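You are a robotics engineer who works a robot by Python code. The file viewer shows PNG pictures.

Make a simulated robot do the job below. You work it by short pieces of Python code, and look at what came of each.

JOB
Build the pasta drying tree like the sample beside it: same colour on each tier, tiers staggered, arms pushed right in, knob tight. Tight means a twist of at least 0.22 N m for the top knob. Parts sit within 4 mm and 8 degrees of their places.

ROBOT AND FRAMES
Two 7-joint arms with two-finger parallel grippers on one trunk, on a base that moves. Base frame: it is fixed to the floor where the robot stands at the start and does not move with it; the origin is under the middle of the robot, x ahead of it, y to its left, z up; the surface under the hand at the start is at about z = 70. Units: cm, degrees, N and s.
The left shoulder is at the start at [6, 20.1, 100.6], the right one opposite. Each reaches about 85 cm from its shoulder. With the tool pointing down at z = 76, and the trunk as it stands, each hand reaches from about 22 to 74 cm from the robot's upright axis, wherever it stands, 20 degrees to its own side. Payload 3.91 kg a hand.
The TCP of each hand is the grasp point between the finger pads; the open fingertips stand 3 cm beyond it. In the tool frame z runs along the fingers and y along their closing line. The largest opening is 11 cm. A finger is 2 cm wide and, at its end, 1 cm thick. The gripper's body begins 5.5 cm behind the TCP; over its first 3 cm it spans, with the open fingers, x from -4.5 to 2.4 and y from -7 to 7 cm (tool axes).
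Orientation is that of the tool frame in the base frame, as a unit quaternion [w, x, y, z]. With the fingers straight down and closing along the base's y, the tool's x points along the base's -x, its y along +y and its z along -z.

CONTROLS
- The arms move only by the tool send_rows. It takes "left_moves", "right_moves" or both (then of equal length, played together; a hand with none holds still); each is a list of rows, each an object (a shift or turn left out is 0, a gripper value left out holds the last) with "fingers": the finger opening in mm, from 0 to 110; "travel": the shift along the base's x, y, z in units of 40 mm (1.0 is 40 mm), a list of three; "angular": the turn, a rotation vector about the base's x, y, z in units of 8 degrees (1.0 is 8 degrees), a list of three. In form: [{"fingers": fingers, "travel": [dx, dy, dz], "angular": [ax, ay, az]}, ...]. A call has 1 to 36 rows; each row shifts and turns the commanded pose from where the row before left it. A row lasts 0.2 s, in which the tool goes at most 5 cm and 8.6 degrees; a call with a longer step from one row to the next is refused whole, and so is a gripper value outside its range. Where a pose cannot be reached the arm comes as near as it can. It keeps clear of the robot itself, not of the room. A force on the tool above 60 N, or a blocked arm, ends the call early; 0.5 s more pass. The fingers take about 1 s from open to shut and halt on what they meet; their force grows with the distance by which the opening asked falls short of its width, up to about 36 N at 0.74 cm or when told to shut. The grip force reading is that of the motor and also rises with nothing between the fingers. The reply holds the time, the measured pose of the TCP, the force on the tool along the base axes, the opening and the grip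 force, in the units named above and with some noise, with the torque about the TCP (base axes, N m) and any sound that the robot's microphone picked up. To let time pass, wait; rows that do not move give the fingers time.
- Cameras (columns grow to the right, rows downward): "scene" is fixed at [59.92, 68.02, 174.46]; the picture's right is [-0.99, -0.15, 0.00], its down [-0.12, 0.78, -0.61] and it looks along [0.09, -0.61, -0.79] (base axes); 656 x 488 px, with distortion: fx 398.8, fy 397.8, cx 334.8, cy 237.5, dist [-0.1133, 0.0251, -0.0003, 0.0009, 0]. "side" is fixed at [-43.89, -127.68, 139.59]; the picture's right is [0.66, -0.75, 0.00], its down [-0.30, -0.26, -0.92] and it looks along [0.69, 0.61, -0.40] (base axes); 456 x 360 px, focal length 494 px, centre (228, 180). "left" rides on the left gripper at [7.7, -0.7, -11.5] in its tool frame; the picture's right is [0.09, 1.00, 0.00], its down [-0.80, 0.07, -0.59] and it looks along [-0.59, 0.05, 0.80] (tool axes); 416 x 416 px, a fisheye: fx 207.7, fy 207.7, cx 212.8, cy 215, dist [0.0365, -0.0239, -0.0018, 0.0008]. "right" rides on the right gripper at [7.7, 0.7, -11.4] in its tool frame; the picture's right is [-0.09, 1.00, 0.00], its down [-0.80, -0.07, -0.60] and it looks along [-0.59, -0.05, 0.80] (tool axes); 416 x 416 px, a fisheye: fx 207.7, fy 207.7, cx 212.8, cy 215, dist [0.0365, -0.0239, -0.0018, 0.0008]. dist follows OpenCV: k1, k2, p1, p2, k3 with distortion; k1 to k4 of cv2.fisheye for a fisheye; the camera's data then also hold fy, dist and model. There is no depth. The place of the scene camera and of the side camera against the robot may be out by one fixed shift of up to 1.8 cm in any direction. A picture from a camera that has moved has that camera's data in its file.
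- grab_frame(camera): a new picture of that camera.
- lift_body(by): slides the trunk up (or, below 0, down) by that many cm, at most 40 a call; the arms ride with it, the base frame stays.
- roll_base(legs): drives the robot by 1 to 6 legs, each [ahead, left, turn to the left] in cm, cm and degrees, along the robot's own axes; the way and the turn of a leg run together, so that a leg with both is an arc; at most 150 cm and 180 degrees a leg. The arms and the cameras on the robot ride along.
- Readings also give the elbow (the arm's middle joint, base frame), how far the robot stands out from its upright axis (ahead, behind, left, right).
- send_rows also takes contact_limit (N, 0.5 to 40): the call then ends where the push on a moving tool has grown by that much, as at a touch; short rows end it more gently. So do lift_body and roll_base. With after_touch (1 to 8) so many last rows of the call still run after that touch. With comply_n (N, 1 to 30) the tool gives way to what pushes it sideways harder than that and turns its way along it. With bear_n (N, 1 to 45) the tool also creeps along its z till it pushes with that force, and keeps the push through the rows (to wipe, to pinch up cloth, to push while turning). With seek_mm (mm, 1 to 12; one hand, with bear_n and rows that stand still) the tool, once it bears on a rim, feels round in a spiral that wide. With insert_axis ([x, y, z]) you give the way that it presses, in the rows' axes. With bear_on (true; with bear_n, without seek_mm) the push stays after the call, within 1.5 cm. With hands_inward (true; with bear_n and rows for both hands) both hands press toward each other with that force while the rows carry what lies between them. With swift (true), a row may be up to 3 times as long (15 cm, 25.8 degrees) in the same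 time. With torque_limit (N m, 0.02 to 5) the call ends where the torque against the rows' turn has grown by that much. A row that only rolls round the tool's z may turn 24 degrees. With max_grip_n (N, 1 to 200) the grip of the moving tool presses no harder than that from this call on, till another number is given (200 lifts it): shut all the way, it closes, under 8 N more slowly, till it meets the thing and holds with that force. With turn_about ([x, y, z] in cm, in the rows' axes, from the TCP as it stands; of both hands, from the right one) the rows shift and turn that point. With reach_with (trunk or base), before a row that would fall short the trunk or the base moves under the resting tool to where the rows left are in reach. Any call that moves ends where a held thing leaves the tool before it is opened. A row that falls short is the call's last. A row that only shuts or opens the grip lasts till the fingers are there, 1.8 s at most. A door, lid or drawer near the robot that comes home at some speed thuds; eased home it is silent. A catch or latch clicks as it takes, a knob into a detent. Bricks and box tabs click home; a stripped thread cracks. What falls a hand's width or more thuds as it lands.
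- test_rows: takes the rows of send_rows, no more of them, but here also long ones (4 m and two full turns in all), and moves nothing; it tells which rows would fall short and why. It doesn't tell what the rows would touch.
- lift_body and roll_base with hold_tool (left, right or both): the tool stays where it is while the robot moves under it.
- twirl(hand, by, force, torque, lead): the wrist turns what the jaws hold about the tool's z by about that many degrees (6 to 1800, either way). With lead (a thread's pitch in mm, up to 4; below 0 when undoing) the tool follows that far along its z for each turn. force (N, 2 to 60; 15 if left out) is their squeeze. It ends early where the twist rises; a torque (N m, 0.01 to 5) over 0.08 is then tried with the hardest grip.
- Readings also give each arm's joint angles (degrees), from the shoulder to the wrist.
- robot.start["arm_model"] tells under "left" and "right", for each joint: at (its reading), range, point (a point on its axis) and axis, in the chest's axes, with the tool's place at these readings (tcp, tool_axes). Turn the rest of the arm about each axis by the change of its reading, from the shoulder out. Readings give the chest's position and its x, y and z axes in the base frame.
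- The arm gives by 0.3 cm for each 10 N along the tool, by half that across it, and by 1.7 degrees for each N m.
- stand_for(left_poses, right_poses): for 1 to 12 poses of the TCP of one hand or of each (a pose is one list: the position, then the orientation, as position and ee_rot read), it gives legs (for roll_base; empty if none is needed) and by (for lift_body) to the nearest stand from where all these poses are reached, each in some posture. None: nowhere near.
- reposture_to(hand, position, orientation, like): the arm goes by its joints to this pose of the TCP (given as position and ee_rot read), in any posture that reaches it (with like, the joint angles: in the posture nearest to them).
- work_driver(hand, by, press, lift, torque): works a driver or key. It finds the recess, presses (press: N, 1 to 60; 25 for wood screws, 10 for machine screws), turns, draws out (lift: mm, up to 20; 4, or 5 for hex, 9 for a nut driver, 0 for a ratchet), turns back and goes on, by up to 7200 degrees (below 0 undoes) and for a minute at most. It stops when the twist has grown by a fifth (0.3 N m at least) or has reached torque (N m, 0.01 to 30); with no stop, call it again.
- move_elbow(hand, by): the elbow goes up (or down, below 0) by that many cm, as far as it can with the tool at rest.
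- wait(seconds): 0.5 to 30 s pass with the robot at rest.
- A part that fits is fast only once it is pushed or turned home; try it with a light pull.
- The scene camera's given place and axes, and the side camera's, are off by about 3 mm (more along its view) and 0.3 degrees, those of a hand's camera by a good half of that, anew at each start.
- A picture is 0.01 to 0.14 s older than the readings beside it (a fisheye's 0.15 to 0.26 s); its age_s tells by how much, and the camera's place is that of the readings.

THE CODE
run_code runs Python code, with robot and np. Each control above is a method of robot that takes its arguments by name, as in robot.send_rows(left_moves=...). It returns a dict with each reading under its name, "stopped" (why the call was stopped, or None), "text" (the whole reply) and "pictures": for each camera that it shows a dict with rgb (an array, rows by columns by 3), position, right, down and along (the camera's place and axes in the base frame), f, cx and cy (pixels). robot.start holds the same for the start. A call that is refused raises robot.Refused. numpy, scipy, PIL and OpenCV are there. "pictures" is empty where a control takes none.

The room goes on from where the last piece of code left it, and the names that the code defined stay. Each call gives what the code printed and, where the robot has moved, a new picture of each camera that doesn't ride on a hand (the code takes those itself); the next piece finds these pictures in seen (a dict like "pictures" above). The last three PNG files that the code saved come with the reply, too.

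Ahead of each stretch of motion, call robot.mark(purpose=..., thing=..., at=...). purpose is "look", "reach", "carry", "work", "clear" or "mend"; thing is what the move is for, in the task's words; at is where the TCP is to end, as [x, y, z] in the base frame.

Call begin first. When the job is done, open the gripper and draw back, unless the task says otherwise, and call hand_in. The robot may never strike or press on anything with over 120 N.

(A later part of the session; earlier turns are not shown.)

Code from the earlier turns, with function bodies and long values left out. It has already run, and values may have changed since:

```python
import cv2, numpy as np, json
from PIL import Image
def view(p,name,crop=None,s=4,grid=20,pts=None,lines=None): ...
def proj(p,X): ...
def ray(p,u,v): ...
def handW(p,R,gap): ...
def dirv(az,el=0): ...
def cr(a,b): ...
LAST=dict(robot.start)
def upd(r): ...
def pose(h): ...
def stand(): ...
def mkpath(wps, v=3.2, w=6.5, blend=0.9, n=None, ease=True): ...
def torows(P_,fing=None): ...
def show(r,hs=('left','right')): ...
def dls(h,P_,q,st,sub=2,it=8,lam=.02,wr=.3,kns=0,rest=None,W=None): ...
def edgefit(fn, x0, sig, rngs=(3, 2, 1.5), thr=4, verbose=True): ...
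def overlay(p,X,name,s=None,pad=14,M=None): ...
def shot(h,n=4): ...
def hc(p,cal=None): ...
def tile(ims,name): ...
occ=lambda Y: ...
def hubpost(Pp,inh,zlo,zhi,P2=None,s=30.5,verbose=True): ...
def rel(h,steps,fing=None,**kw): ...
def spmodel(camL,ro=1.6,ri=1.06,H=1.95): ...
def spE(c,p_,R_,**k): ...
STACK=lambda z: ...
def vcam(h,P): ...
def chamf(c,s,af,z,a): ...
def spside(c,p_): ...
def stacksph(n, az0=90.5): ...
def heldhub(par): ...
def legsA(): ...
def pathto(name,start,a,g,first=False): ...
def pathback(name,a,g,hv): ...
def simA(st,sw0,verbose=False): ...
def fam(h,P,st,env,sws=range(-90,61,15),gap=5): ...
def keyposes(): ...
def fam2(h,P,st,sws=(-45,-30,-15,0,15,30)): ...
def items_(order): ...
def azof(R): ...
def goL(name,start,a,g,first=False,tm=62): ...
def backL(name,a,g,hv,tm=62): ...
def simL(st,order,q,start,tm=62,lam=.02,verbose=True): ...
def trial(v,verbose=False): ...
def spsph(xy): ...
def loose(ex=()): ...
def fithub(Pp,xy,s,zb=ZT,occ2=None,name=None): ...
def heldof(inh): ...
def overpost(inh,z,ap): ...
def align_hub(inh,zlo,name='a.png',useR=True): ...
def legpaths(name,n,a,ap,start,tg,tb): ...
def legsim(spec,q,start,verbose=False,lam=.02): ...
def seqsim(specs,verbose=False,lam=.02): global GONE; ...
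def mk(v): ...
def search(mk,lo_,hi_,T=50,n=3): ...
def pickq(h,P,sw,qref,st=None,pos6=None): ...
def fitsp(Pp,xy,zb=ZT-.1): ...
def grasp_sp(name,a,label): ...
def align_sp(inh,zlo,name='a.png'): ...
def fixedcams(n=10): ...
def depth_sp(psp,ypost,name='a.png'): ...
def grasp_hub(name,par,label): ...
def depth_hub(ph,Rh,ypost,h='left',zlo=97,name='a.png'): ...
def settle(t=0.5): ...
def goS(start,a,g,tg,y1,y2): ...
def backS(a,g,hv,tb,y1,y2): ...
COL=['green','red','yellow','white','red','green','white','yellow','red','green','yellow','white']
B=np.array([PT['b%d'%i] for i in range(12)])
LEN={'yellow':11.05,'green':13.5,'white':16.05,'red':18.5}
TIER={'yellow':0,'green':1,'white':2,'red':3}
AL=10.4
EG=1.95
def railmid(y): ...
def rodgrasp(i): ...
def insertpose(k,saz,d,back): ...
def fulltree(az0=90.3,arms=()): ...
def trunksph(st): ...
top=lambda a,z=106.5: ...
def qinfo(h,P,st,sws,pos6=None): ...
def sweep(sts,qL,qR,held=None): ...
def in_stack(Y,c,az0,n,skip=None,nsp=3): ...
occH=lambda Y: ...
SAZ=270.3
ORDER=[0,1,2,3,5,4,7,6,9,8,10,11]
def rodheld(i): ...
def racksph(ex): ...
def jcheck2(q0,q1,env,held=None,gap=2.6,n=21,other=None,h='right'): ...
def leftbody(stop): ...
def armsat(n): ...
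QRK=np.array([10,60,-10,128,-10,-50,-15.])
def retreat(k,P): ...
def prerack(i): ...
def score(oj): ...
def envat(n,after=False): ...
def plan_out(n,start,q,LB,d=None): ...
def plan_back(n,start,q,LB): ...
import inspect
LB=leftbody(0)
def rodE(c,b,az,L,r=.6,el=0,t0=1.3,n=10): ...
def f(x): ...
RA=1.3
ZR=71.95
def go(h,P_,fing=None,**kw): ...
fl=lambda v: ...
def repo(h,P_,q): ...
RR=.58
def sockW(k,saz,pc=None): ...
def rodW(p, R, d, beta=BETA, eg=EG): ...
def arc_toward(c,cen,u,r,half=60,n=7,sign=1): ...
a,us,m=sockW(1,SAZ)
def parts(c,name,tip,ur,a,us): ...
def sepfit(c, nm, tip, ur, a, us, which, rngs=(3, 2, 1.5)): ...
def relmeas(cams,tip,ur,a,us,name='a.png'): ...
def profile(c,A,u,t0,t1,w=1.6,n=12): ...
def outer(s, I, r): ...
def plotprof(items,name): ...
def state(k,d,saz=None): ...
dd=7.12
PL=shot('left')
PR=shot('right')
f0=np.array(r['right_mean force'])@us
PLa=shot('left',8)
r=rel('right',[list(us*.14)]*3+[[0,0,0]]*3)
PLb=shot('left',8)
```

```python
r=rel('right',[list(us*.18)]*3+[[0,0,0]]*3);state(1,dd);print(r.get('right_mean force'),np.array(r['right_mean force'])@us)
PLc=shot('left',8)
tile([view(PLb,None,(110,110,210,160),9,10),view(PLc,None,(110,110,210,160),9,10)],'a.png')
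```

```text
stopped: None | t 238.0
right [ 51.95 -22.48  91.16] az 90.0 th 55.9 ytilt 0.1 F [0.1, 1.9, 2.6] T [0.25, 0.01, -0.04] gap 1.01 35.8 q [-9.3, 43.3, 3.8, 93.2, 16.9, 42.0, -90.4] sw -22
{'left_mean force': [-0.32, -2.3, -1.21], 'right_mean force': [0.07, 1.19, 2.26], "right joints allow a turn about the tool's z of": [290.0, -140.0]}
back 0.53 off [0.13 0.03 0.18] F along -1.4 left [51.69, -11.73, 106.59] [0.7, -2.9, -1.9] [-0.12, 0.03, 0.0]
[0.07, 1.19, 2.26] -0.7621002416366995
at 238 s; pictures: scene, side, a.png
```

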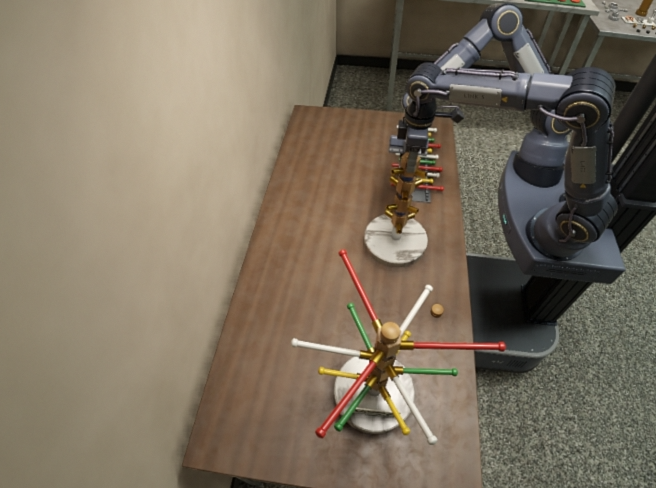

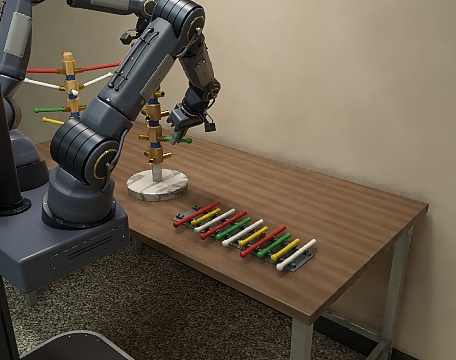

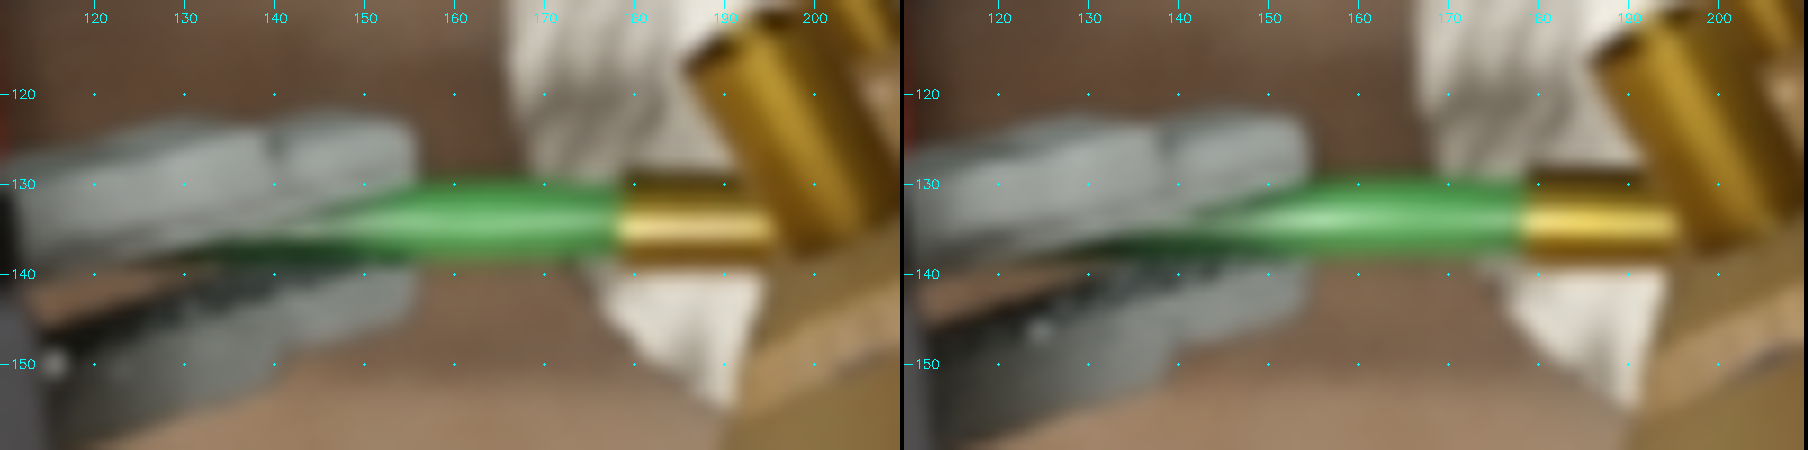

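```python
sc,sd_=fixedcams(16);PLc=shot('left',12)
a1=view(sc,None,(385,325,515,385),12,10);Image.fromarray(a1).save('a.png')
tile([view(sd_,None,(20,40,125,130),9,10),view(sd_,None,(135,120,200,160),14,10)],'b.png')
view(PLc,'c.png',(0,40,140,150),10,10)
```

```text
at 238 s; pictures: a.png, b.png, c.png
```

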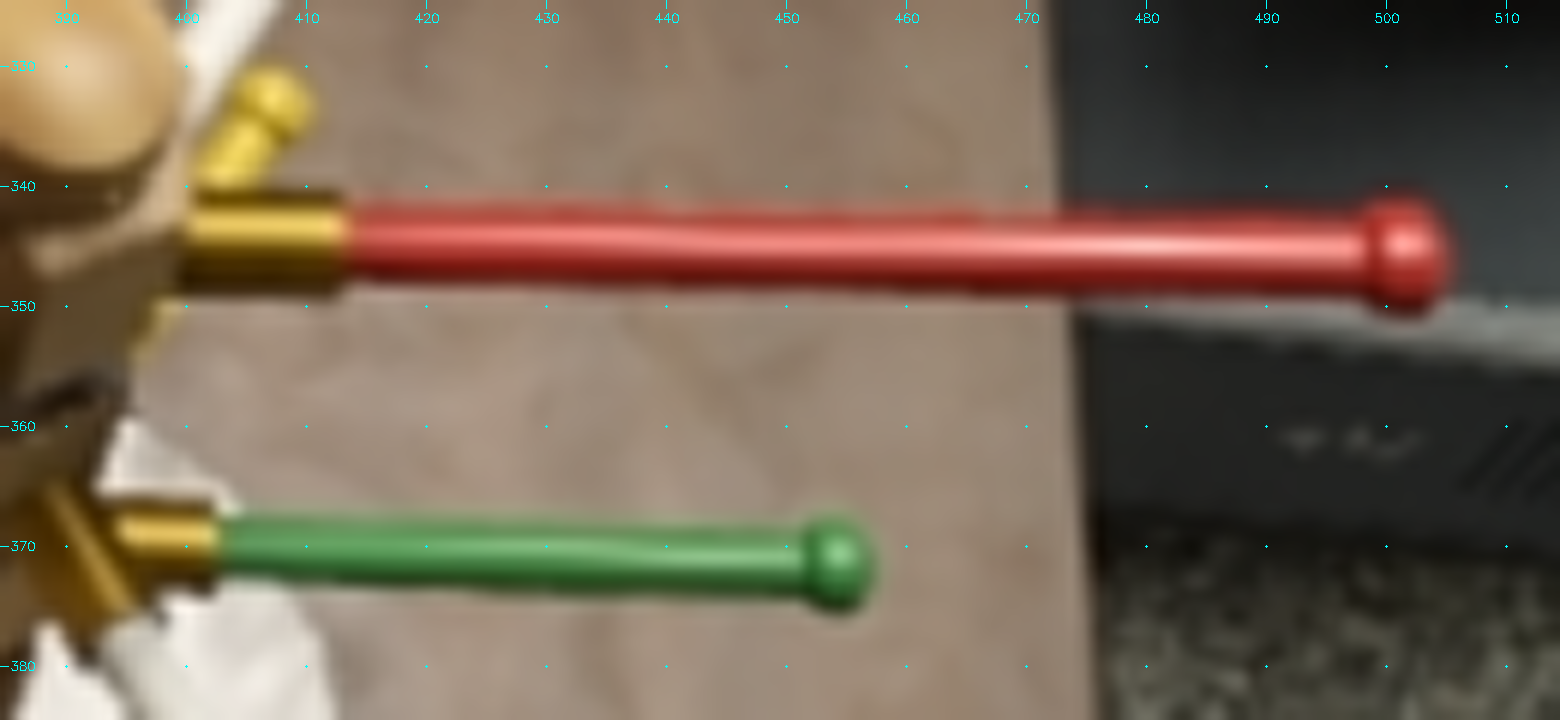

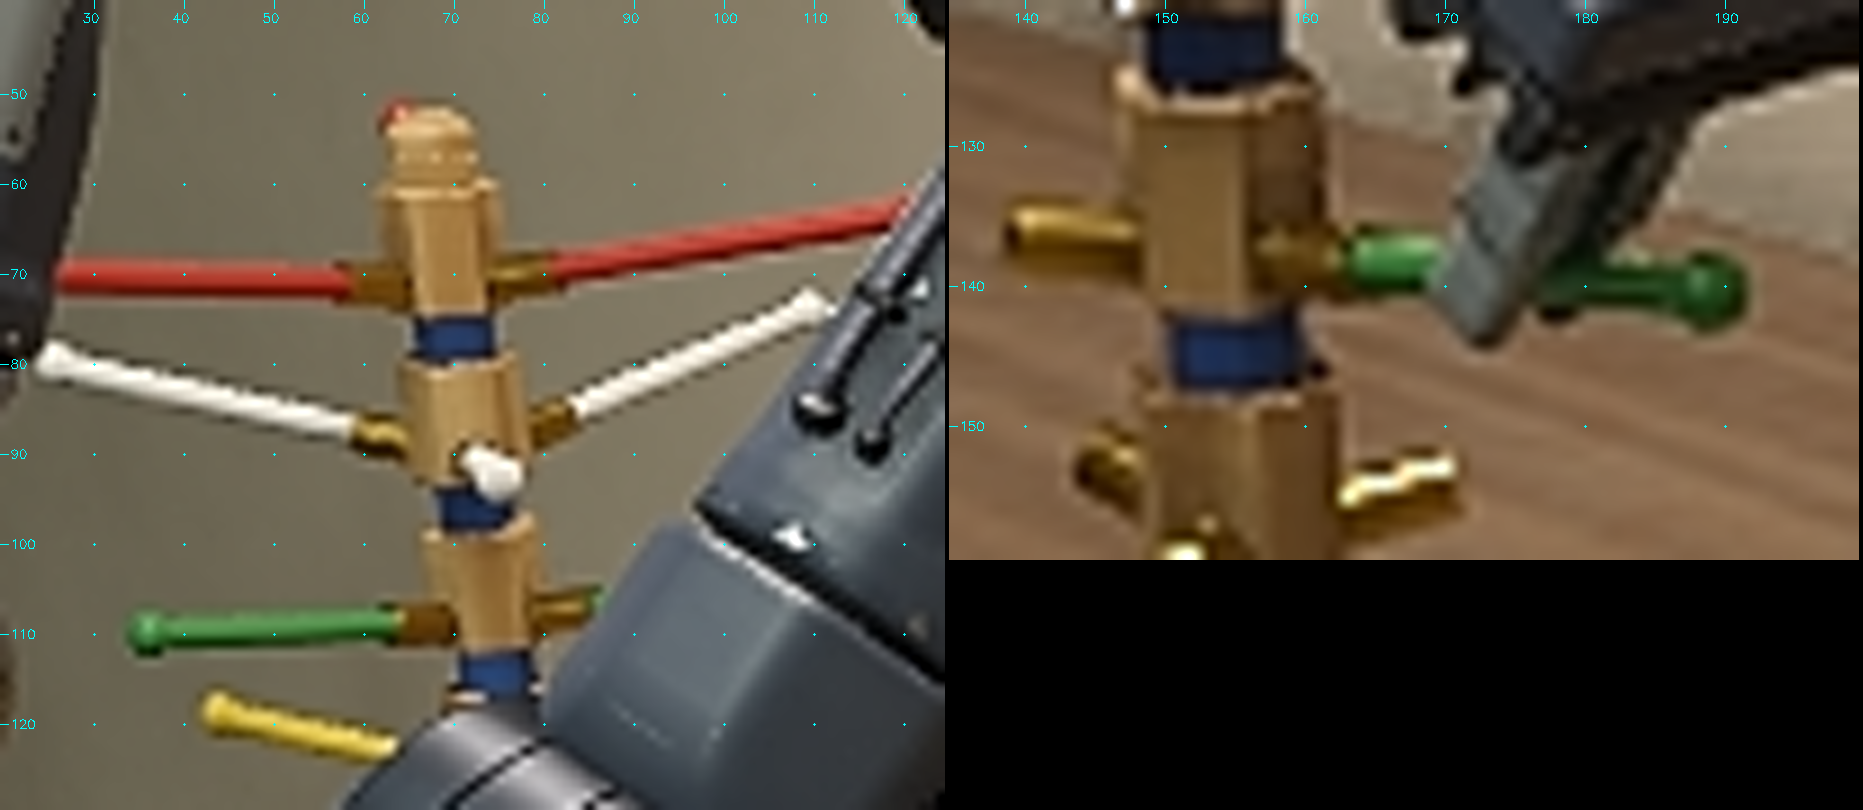

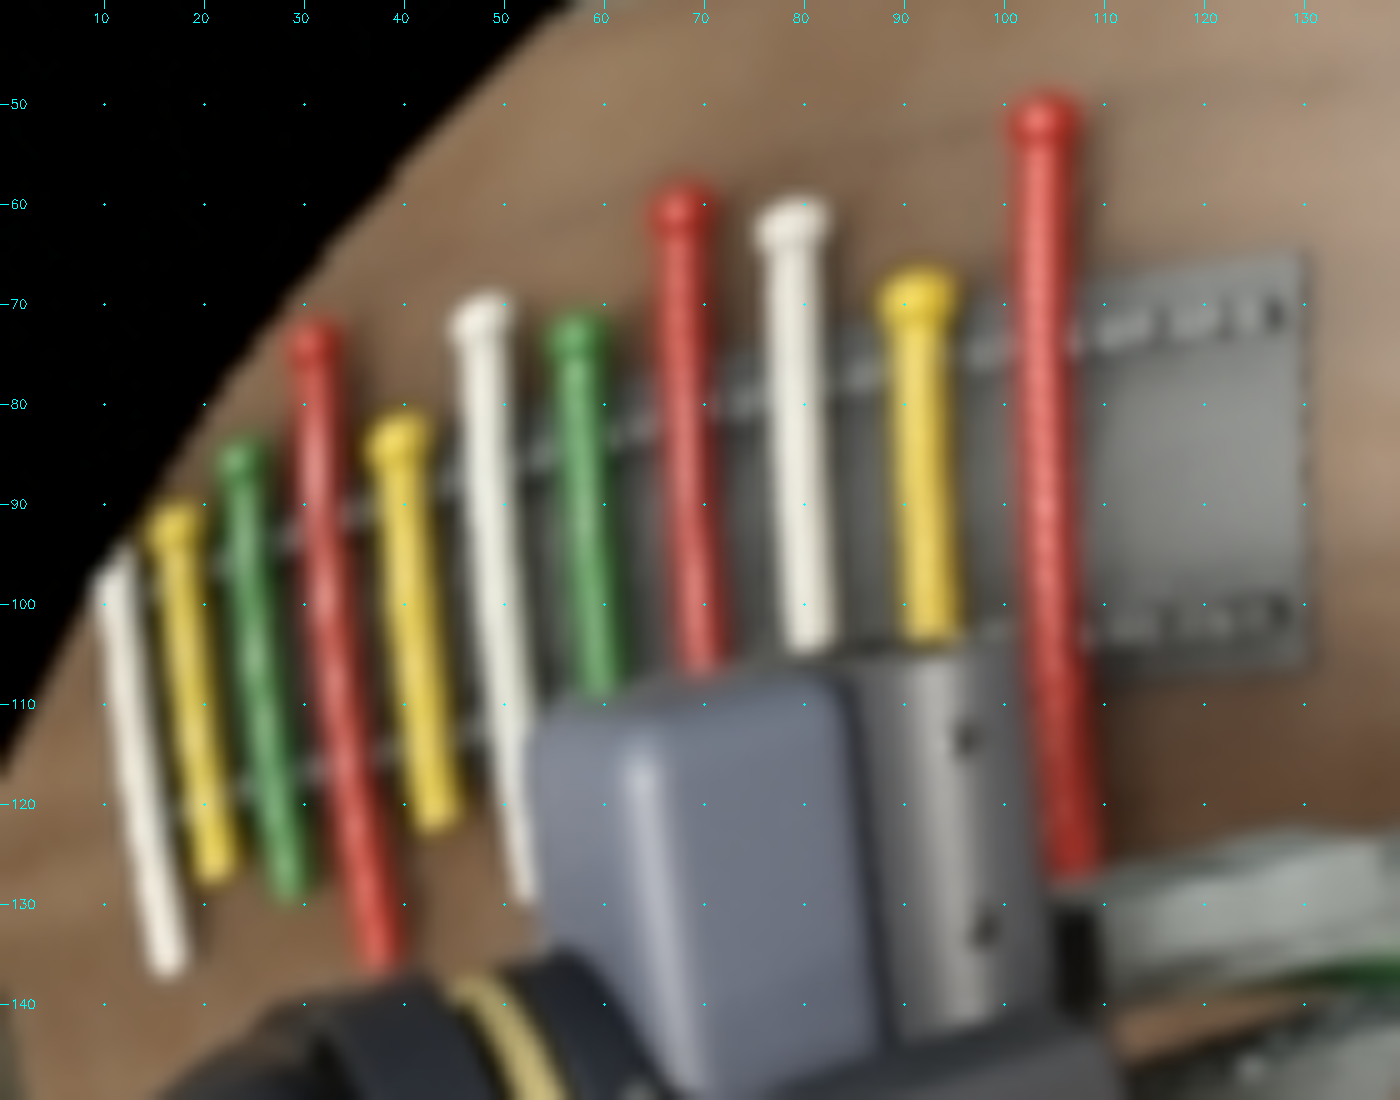

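```python
def along(c,A,u,px):
    d=ray(c,*px);w=A-c['position'];b=u@d;t=(b*(d@w)-u@w)/(1-b*b);return t,np.linalg.norm(cr(d,A+t*u-c['position']))
SC=np.array([54.15,37.25])
for k,pts in((1,[(402.6,370),(454.3,371.5),(457.6,371.6)]),(3,[(413.4,345),(501.3,346),(505.3,346)])):
    best_=None
    for az in np.arange(176,190,.25):
        A,u,m=sockW(k,az,SC);e=along(sc,A,u,pts[1])[1]
        if best_ is None or e<best_[0]:best_=(e,az,A,u)
    _,az,A,u=best_;print(k,az,[np.round(along(sc,A,u,p_),2) for p_ in pts])
    if k==1: print(' side',[np.round(along(sd_,A,u,p_),2) for p_ in [(63.8,109),(36,110),(33.6,110)]])
print('ours',[np.round(along(sd_,a,us,p_),2) for p_ in [(164.6,138),(188.5,140.3),(191.6,140.5)]],proj(sd_,[a+2.84*us]))
c=hc(PLc)
for i,pts in((1,[(104.3,48.6),(104.2,51.6),(107.3,127.3)]),(9,[(23.8,83.3),(23.9,85.5),(28.7,130)])):
    print(i,[np.round(along(c,B[i],dirv(RA),p_),2) for p_ in pts])
```

```text
1 182.25 [array([2.85, 0.01]), array([13.79,  0.02]), array([14.48,  0.01])]
 side [array([2.37, 0.02]), array([13.65,  0.04]), array([14.57,  0.08])]
3 182.75 [array([2.89, 0.04]), array([18.84,  0.02]), array([19.55,  0.02])]
ours [array([2.8 , 0.14]), array([13.63,  0.12]), array([14.96,  0.12])] [[164.66 138.46]]
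1 [array([-0.86,  0.28]), array([-0.12,  0.27]), array([18.08,  0.19])]
9 [array([-0.86,  0.37]), array([-0.19,  0.37]), array([13.24,  0.18])]
at 238 s; pictures: none, as the robot has not moved
```

```python
def both(ls,rs,**kw):
    mk=lambda S:[{'travel':fl(np.array(s[:3])/4)} for s in S]
    r=upd(robot.send_rows(left_moves=mk(ls),right_moves=mk(rs),**kw));show(r);return r
robot.mark(purpose='work',thing='green arm',at=fl(insertpose(1,SAZ,dd,0.2)[0]))
Z=np.zeros(3);nup=np.array([0,np.sin(np.radians(AL)),np.cos(np.radians(AL))])
r=both([np.array([0,-.1,-.4])/5]*5+[Z]*3,[-us*1.6/5+nup*.15/5]*5+[Z]*3);state(1,dd);print(np.array(r['right_mean force'])@us)
PLd=shot('left',8)
tile([view(PLa,None,(110,110,210,160),9,10),view(PLd,None,(110,110,210,160),9,10)],'a.png')
```

```text
stopped: None | t 239.7
left [ 51.69 -11.81 106.56] az 0.6 th 90.0 ytilt 0.3 F [-1.5, 4.6, 7.3] T [0.06, -0.03, 0.07] gap 4.1 35.9 q [-33.7, 31.9, -18.3, 77.5, -10.0, 78.4, 20.6] sw 11
right [ 52.1  -22.04  91.15] az 90.4 th 56.8 ytilt 0.2 F [-2.3, -23.7, 7.0] T [-0.09, 0.14, 0.3] gap 1.02 36.3 q [-10.8, 43.9, 3.1, 92.0, 15.8, 42.7, -88.8] sw -22
{'left_mean force': [-1.93, 5.3, 8.5], 'right_mean force': [-3.11, -23.38, 6.68], "left joints allow a turn about the tool's z of": [210.0, -200.0], "right joints allow a turn about the tool's z of": [290.0, -140.0]}
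back 0.12 off [0.22 0.02 0.11] F along 24.6 left [51.69, -11.81, 106.56] [-1.5, 4.6, 7.3] [0.06, -0.03, 0.07]
24.18543732791823
at 240 s; pictures: scene, side, a.png
```

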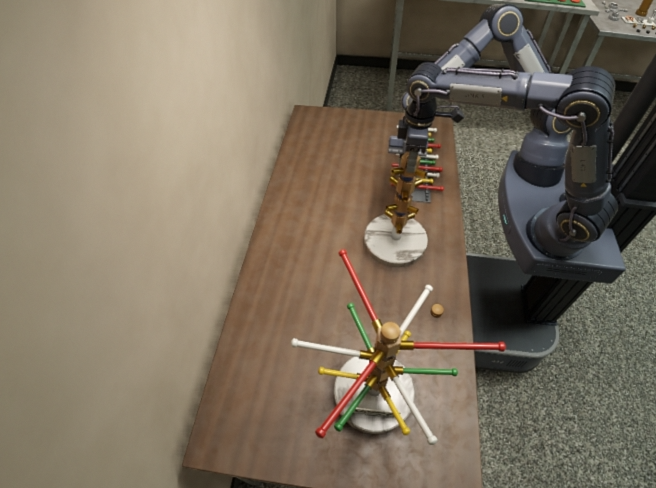

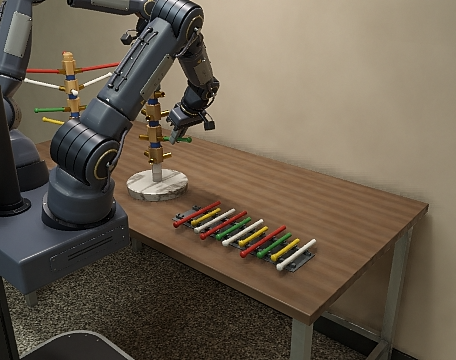

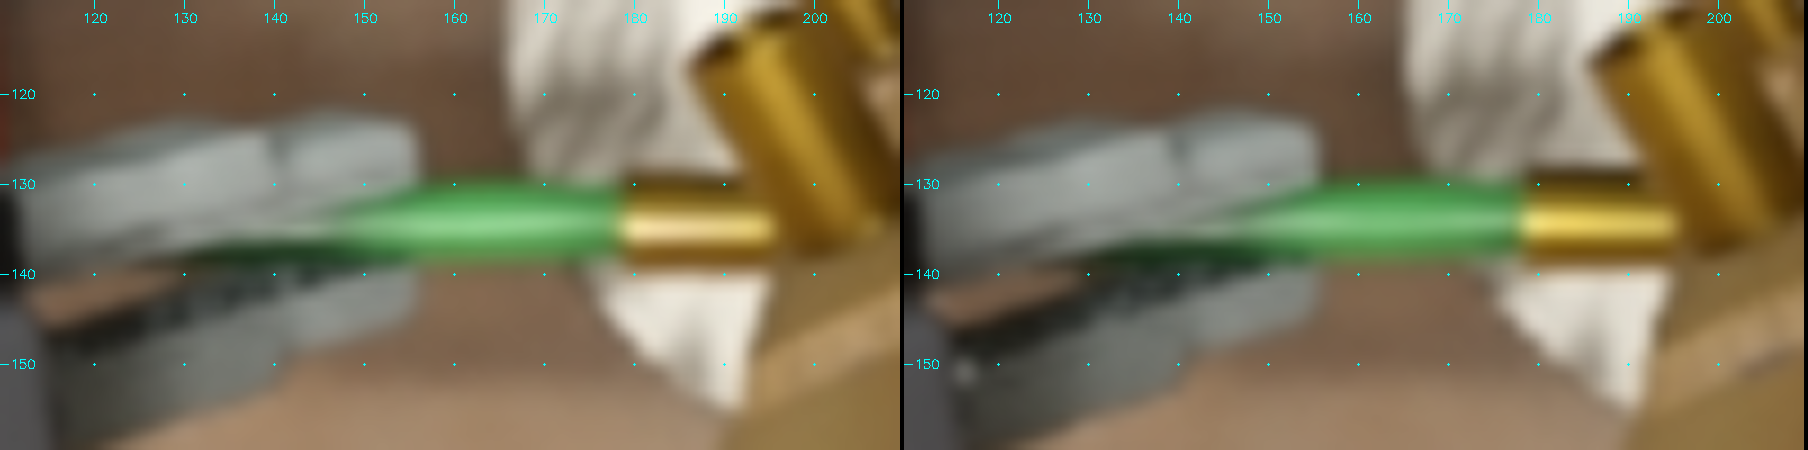

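```python
r=both([np.array([0,.1,.4])/5]*5+[Z]*3,[us*1.55/5]*5+[Z]*3);state(1,dd);print(np.array(r['right_mean force'])@us)
PLe=shot('left',8)
tile([view(PLd,None,(110,110,210,160),9,10),view(PLe,None,(110,110,210,160),9,10)],'a.png')
```

```text
stopped: None | t 241.8
left [ 51.7  -11.74 106.58] az 0.2 th 90.2 ytilt 0.1 F [-0.7, -0.1, 0.0] T [-0.03, 0.01, -0.04] gap 4.1 36.1 q [-33.8, 31.8, -18.2, 77.5, -9.9, 78.6, 20.5] sw 11
right [ 51.9  -22.52  91.15] az 90.1 th 56.4 ytilt 0.2 F [0.3, 0.2, 0.8] T [0.0, 0.02, -0.01] gap 1.01 36.0 q [-9.7, 43.1, 3.7, 93.2, 16.3, 42.1, -89.7] sw -22
{'left_mean force': [-0.78, -0.92, -1.18], 'right_mean force': [0.31, -0.31, -0.17], "left joints allow a turn about the tool's z of": [210.0, -200.0], "right joints allow a turn about the tool's z of": [290.0, -140.0]}
back 0.58 off [0.06 0.02 0.09] F along -0.1 left [51.7, -11.74, 106.58] [-0.7, -0.1, 0.0] [-0.03, 0.01, -0.04]
0.2758112045082094
at 242 s; pictures: scene, side, a.png
```

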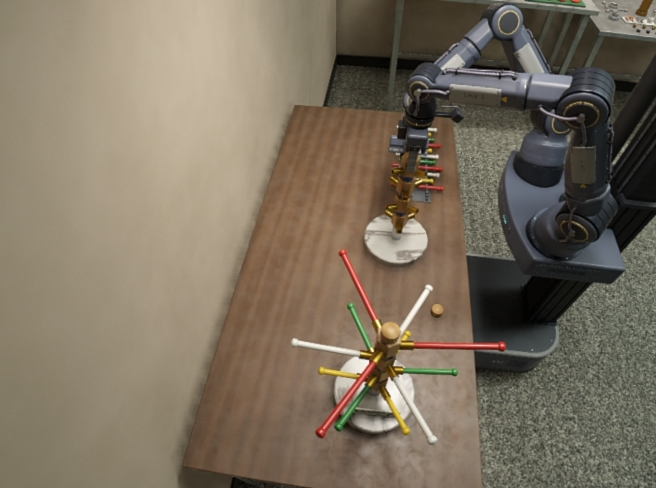

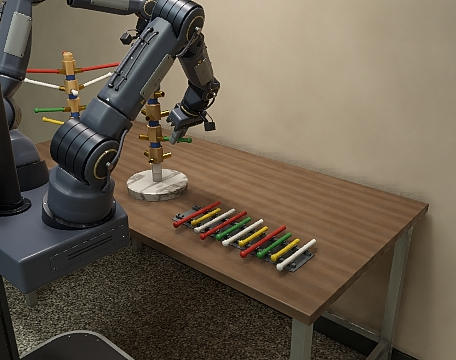

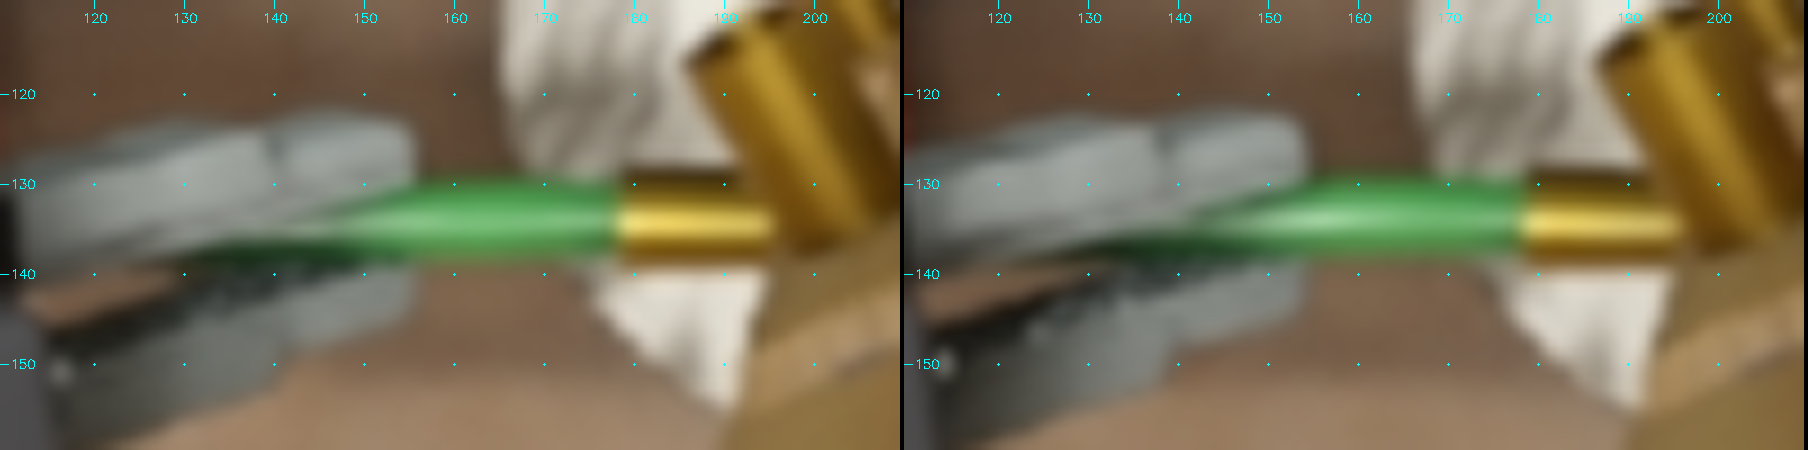

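```python
r=rel('right',[list(-us*.19)]*3+[[0,0,0]]*2);state(1,dd)
robot.mark(purpose='clear',thing='green arm',at=fl(pose('right')[0]+[0,-8,5]))
bb=plan_back(0,pose('right'),LAST['right_joint angles'],LB);print(bb[0],bb[4],bb[2][0],bb[3].round(),len(bb[1]));print(np.array([p for p,R in bb[1]]).round(1))
r=upd(robot.send_rows(right_moves=[{'fingers':23}]));show(r,['right']);settle()
sc,sd_=fixedcams(12);PLf=shot('left',8)
tile([view(PLf,None,(110,110,210,160),9,10),view(sd_,None,(135,120,200,160),14,10)],'a.png')
```

```text
stopped: None | t 242.9
right [ 51.94 -22.21  91.23] az 90.2 th 56.4 ytilt 0.2 F [0.5, -6.6, 2.2] T [-0.04, 0.01, 0.02] gap 1.01 35.8 q [-10.2, 43.4, 3.6, 92.9, 16.1, 42.0, -89.2] sw -22
{'left_mean force': [-0.99, 0.79, -1.37], 'right_mean force': [-0.46, -6.29, 1.36], "right joints allow a turn about the tool's z of": [290.0, -140.0]}
back 0.29 off [0.09 0.04 0.22] F along 6.9 left [51.69, -11.8, 106.59] [0.4, 1.7, 0.0] [-0.01, 0.0, -0.03]
2.4977797230431875 (16.2, -20) [ 44.38 -36.78  78.35] [ -5.  54.  -2. 136.  18. -56. -21.] 9
[[ 51.9 -22.2  91.2]
 [ 51.9 -22.7  91.9]
 [ 52.  -24.1  93.3]
 [ 52.  -26.3  94.8]
 [ 52.  -29.   95.7]
 [ 52.  -31.8  96.1]
 [ 52.  -34.6  96.2]
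 [ 52.  -36.6  96.2]
 [ 52.  -37.5  96.2]]
stopped: None | t 244.6
right [ 51.96 -22.32  91.29] az 90.2 th 56.3 ytilt 0.3 F [-0.1, 0.5, 0.2] T [0.01, -0.01, 0.03] gap 2.25 0.0 q [-9.9, 43.3, 3.8, 92.9, 16.1, 42.2, -89.3] sw -22
{'left_mean force': [-0.3, 0.11, -1.0], 'right_mean force': [0.37, -0.19, -0.57], "right joints allow a turn about the tool's z of": [290.0, -140.0]}
at 245 s; pictures: scene, side, a.png
```

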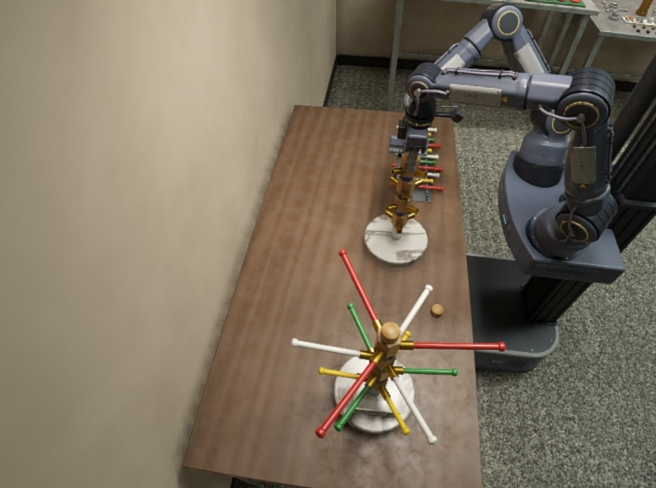

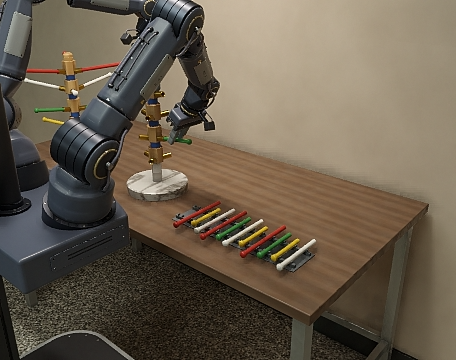

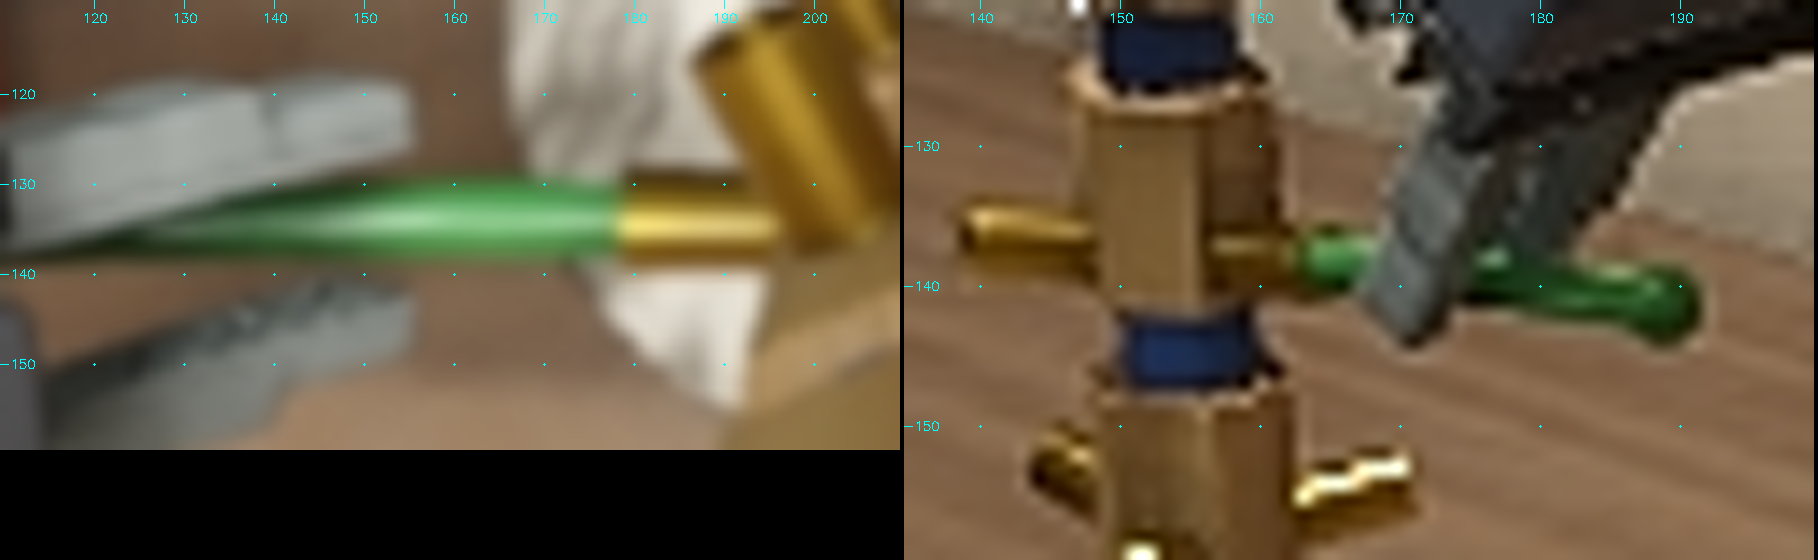

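```python
def prerack(i,hh=7,dx=None):
    p,R,d=rodgrasp(i);return p+[(0 if i<4 else -1) if dx is None else dx,0,hh],R
def plan_back(n,start,q,LB,env=None,j=None,verbose=False):
    k=TIER[COL[ORDER[n]]];j=ORDER[n+1] if j is None else j;env=envat(n,True) if env is None else env;p,R=start;best=None
    u=dirv(SAZ,AL);n_=np.array([0,np.sin(np.radians(AL)),np.cos(np.radians(AL))])
    for back,dx,dz in[(6+1.2*k,-1,0),(9+1.2*k,-2,-.3),(12+1.2*k,-2,-1),(15+1.2*k,-3,-2),(18+1.5*k,-3,-3),(22+1.5*k,-3,-4)]:
        Pl=mkpath([(p,R),(p-4.2*R[:,2],R),(p+3.8*n_+back*u+[dx,0,dz],R)],v=3);qs=dls('right',Pl,q,stand(),it=4)
        for sw in((-15,-25,-5) if j<8 else(0,-10,10)):
            q1=pickq('right',prerack(j),sw,QRK,pos6=False)
            if q1 is None: continue
            o=jcheck2(qs[-1],q1,env,None,2.3,15,LB);s=score(o)
            if verbose:print(back,sw,o[:,:5].min(0).round(1),o[:,:5].argmin(0))
            if best is None or s>best[0]+.3:best=(s,Pl,prerack(j),q1,(back,sw,o[:,:5].min(0).round(1),o[:,:5].argmin(0)))
        if best[0]>=3.3:break
    return best
bb=plan_back(0,pose('right'),LAST['right_joint angles'],LB,verbose=True);print(bb[0],bb[4],bb[2][0],bb[3].round(),len(bb[1]));print(np.array([p for p,R in bb[1]]).round(1))
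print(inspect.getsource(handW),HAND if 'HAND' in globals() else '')
```

```text
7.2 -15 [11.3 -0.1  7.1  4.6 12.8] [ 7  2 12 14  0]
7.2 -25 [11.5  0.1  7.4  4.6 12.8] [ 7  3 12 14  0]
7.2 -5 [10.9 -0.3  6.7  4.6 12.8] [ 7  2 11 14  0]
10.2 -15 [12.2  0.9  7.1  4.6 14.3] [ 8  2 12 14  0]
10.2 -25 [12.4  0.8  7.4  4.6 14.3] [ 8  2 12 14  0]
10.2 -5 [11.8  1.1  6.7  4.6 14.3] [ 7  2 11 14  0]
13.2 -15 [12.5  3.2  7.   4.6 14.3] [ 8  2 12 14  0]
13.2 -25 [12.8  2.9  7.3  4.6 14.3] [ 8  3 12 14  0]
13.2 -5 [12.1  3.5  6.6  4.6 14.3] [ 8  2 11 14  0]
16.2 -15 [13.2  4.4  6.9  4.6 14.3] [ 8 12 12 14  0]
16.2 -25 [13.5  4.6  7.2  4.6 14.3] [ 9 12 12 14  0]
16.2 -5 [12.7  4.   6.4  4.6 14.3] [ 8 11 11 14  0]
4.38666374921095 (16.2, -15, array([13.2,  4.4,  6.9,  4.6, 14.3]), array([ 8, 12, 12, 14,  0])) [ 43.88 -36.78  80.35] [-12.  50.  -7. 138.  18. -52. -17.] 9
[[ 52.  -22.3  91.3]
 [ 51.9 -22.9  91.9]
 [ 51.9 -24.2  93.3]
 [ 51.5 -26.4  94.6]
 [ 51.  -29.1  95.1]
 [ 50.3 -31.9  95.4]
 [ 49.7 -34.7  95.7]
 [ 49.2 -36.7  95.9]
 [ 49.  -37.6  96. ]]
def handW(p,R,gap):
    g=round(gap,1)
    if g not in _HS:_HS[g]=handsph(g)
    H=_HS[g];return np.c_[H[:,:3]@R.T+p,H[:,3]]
at 245 s; pictures: none, as the robot has not moved
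```

```python
def fitrack(P,i,gone,name='a.png'):
    c=hc(P);js=[j for j in(i-1,i,i+1,i+2) if 0<=j<12 and j not in gone]
    def f(x):
        E=[]
        for n_,j in enumerate(js):
            b=np.array([B[j][0],B[j][1]+x[0]+x[3+n_],ZR+x[1]]);b[1]+=(b[0]-45)*np.tan(np.radians(x[2]-RA))
            E.append((c,*rodE(c,b,x[2],LEN[COL[j]]-.2,RR)))
        return E
    x,M=edgefit(f,[0,0,RA]+[0]*len(js),[.4,.08,1]+[.12]*len(js),rngs=(4,3,2,1.5))
    if name:overlay(c,np.vstack([e[1] for e in f(x)]),name,s=4,pad=30)
    return x[0]+x[3+js.index(i)],x[2]
robot.mark(purpose='clear',thing='green arm',at=fl(bb[1][-1][0]))
r=go('right',bb[1])
o=jcheck2(LAST['right_joint angles'],bb[3],envat(0,True),None,2.3,21,LB);print(o[:,:5].min(0).round(1))
PLg=shot('left',6)
if score(o)>3 and r['stopped'] is None:
    robot.mark(purpose='reach',thing='red arm',at=fl(rodgrasp(1)[0]))
    repo('right',bb[2],bb[3]);settle();P0=shot('right');print(fitrack(P0,1,[0]))
    PLg=shot('left',8);c=hc(PLg);a,us,m=sockW(1,SAZ)
    view(PLg,'b.png',(80,90,230,200),8,10,pts=proj(c,[m,a+13.79*us,a+14.48*us]))
```

```text
stopped: None | t 247.6
right [ 49.22 -37.01  95.72] az 90.2 th 56.3 ytilt 0.3 F [-0.3, 1.1, 0.5] T [0.01, 0.0, -0.03] gap 2.25 0.1 q [6.0, 27.9, 3.0, 98.3, 14.8, 55.8, -102.0] sw -22
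{"right joints allow a turn about the tool's z of": [310.0, -130.0]}
[13.2  4.4  7.   4.6 14.3]
stopped: None | t 250.6
right [ 43.85 -36.69  80.43] az 1.3 th 46.0 ytilt -0.0 F [0.1, 0.1, 0.2] T [-0.04, 0.03, -0.01] gap 2.25 0.0 q [-12.8, 50.5, -7.8, 138.3, 18.4, -52.9, -16.5] sw -15
fit [0.149, 0.218, 1.001, -0.039, -0.016, 0.077] sd [0.08, 0.082, 0.085, 0.079, 0.076, 0.081] n 60 / 60 mad px 0.11
(np.float64(0.10993936416705458), np.float64(1.000864048441937))
at 251 s; pictures: scene, side, a.png, b.png
```

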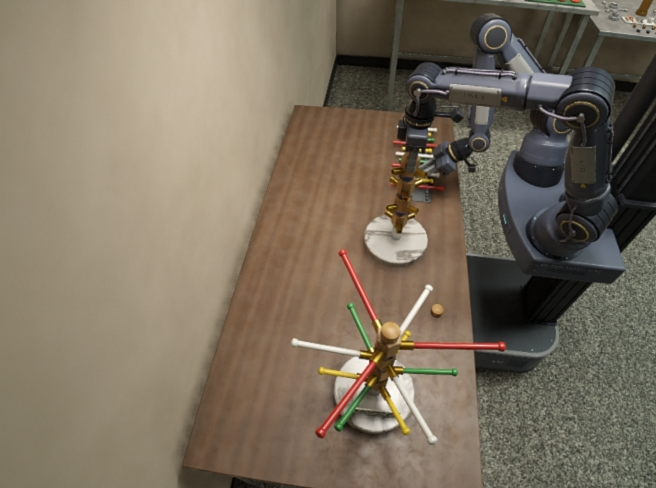

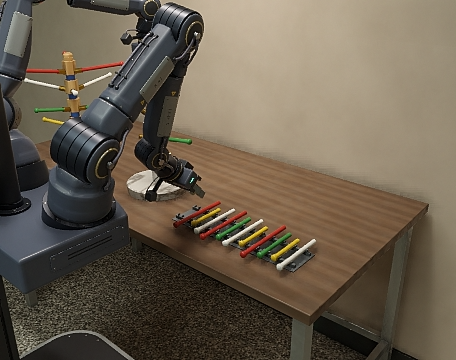

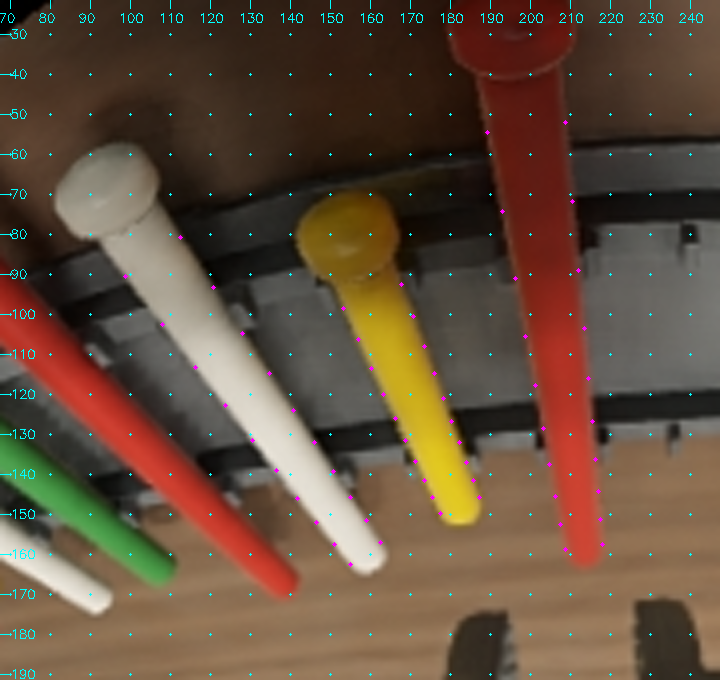

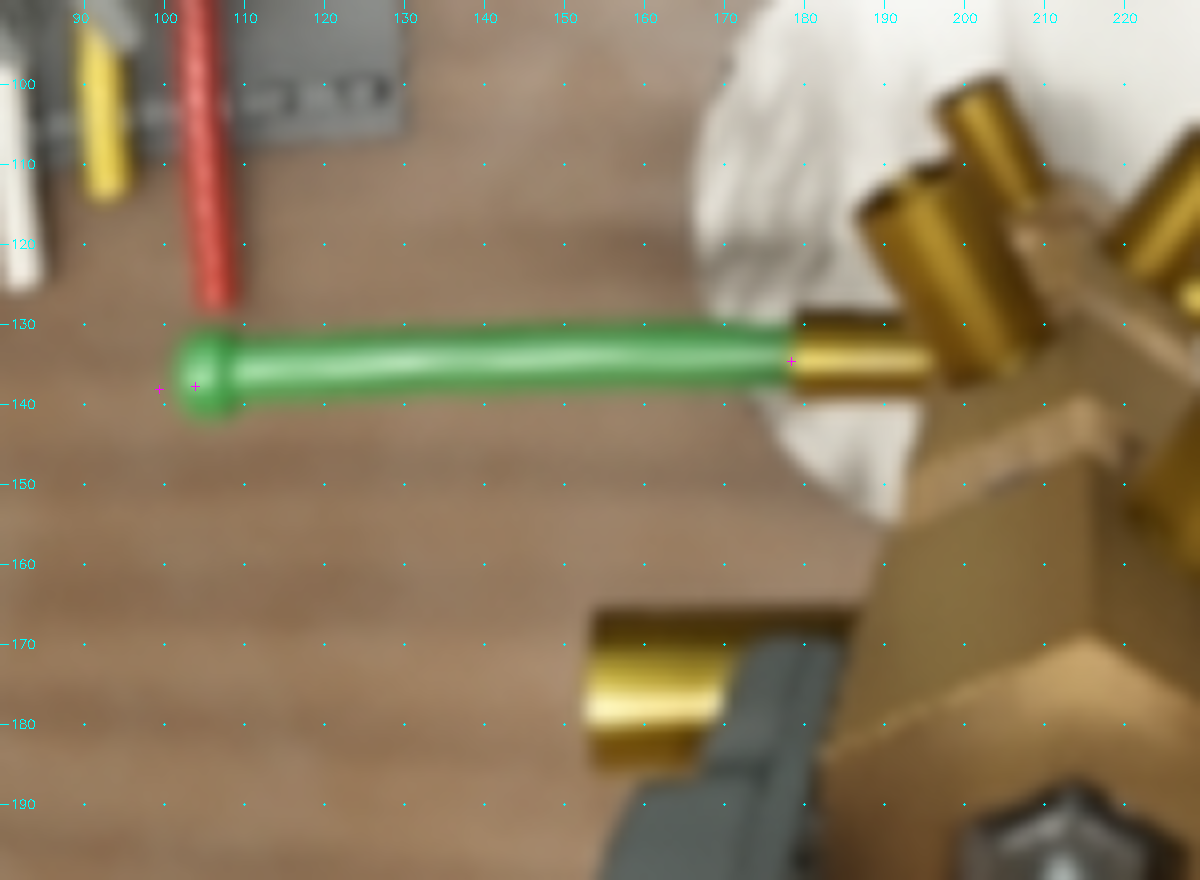

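```python
LEN={'yellow':10.85,'green':13.33,'white':15.83,'red':18.3};RA=1.2
def pick(i,dy):
    pg,Rg,d0=rodgrasp(i);pg=pg+[0,dy,0];p,R=pose('right')
    robot.mark(purpose='reach',thing=COL[i]+' arm',at=fl(pg))
    Pp=mkpath([(p,R),(pg+[0,0,3.2],Rg),(pg,Rg)],v=1.3)
    rows=torows(Pp,23)+[{},{'fingers':0}]
    r=upd(robot.send_rows(right_moves=rows));show(r,['right'])
    pG,RG=pose('right');d=LEN[COL[i]]-((pG+EG*RG[:,2])-B[i])@dirv(RA);print('d %.2f'%d,'miss',(pG-pg).round(2))
    ok=r['stopped'] is None and abs(LAST['right_finger_gap']-1.02)<.12 and np.linalg.norm(LAST['right_wrist_force'])<6
    return ok,d
def carry(n,d,saz=None):
    i=ORDER[n];k=TIER[COL[i]]
    b=plan_out(n,pose('right'),LAST['right_joint angles'],LB,d);print('plan',round(b[0],1),b[2][0].round(1),b[3].round(),b[4])
    if b[0]<3: print('LOW SCORE');return False
    robot.mark(purpose='carry',thing=COL[i]+' arm',at=fl(insertpose(k,SAZ,d,0.2)[0]))
    r=go('right',b[1])
    if r['stopped'] or abs(LAST['right_finger_gap']-1.02)>.12: return False
    o=jcheck2(LAST['right_joint angles'],b[3],envat(n),rodheld(i),1.2,21,LB);print(o[:,:5].min(0).round(1))
    if score(o)<2.7: print('LOW SCORE 2');return False
    r=repo('right',b[2],b[3]);settle();return r['stopped'] is None
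def chroma_centre(s,I):
    # centre of the coloured bar from its colour distance to the background on either side (linear light)
    L=(np.clip(I,1,255)/255.)**2.2;ch=L/L.sum(1,keepdims=True);nb=12
    dl=np.linalg.norm(ch-ch[:nb].mean(0),axis=1);dr=np.linalg.norm(ch-ch[-nb:].mean(0),axis=1);mid=np.argmax(np.minimum(dl,dr))
    il=np.argmax(dl>dl[:mid+1].max()/2);ir=len(s)-1-np.argmax(dr[::-1]>dr[mid:].max()/2)
    return (s[il]+s[ir])/2,(s[ir]-s[il])/2
def look(n,d,saz=None):
    global PR,PL,sc,sd_
    k=TIER[COL[ORDER[n]]];PR=shot('right');PL=shot('left');sc,sd_=fixedcams(8)
    tip,ur=rodW(*pose('right'),d);a,us,m=sockW(k,saz or SAZ);items=[];ims=[];e=tip-a;print('nominal back %.2f off'%(e@us),(e-us*(e@us)).round(2))
    for c,nm in((hc(PL),'left'),(sd_,'side')):
        s,I,n1=profile(c,tip,ur,.6,2.6);items.append((s,I,*chroma_centre(s,I),nm+' rod'))
        s,I,n1=profile(c,a,us,1.8,2.6);items.append((s,I,*outer(s,I,.885),nm+' sock'));print(nm,n1.round(2),'rod %.2f sock %.2f'%(items[-2][2],items[-1][2]))
    plotprof(items,'b.png')
    for c,nm in((hc(PL),'left'),(sd_,'side'),(hc(PR),'right')):
        E=parts(c,nm,tip,ur,a,us);X=np.vstack([e[0] for e in E]);uv=proj(c,X);w=np.ptp(uv[:,0])+20
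        ims.append(overlay(c,X,None,s=int(min(14,800/w)),pad=10))
    tile(ims,'a.png')
ok,dd=pick(1,.11)
if ok and carry(1,dd): look(1,dd)
```

```text
stopped: None | t 253.8
right [ 43.86 -36.67  73.37] az 0.9 th 45.8 ytilt 0.0 F [0.0, 0.1, 2.7] T [0.06, -0.05, 0.02] gap 1.01 35.8 q [-7.7, 66.3, -8.0, 132.0, 13.1, -62.4, -12.6] sw -15
{'left_mean force': [-0.2, -0.12, -0.91], 'right_mean force': [0.08, 0.64, -0.26], "right joints allow a turn about the tool's z of": [290.0, -200.0]}
d 9.56 miss [-0.01  0.01  0.02]
plan 3.7 [ 51.9 -32.1 106.8] [-11.  26.  -4.  83.  16.  70. -89.] ([1, -5, 9], 5, -20)
stopped: None | t 255.7
right [ 44.89 -41.66  82.29] az 0.9 th 46.1 ytilt 0.0 F [0.0, 0.1, -0.2] T [0.01, -0.02, 0.0] gap 1.01 35.7 q [-6.0, 41.6, -12.3, 138.6, 7.8, -45.1, -16.8] sw -12
{"right joints allow a turn about the tool's z of": [310.0, -270.0]}
[15.3  3.7  9.5  7.3  6.5]
stopped: None | t 258.9
right [ 52.   -31.98 106.74] az 90.5 th 56.5 ytilt 0.0 F [-0.4, -0.5, -0.9] T [0.04, 0.01, -0.02] gap 1.01 35.9 q [-9.3, 25.7, -2.3, 83.8, 15.5, 69.6, -88.6] sw -21
nominal back 7.72 off [ 0.05 -0.02 -0.1 ]
left [0.9  0.08 0.43] rod -0.27 sock -0.07
side [0.16 0.18 0.97] rod 0.09 sock 0.20
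at 259 s; pictures: scene, side, b.png, a.png
```

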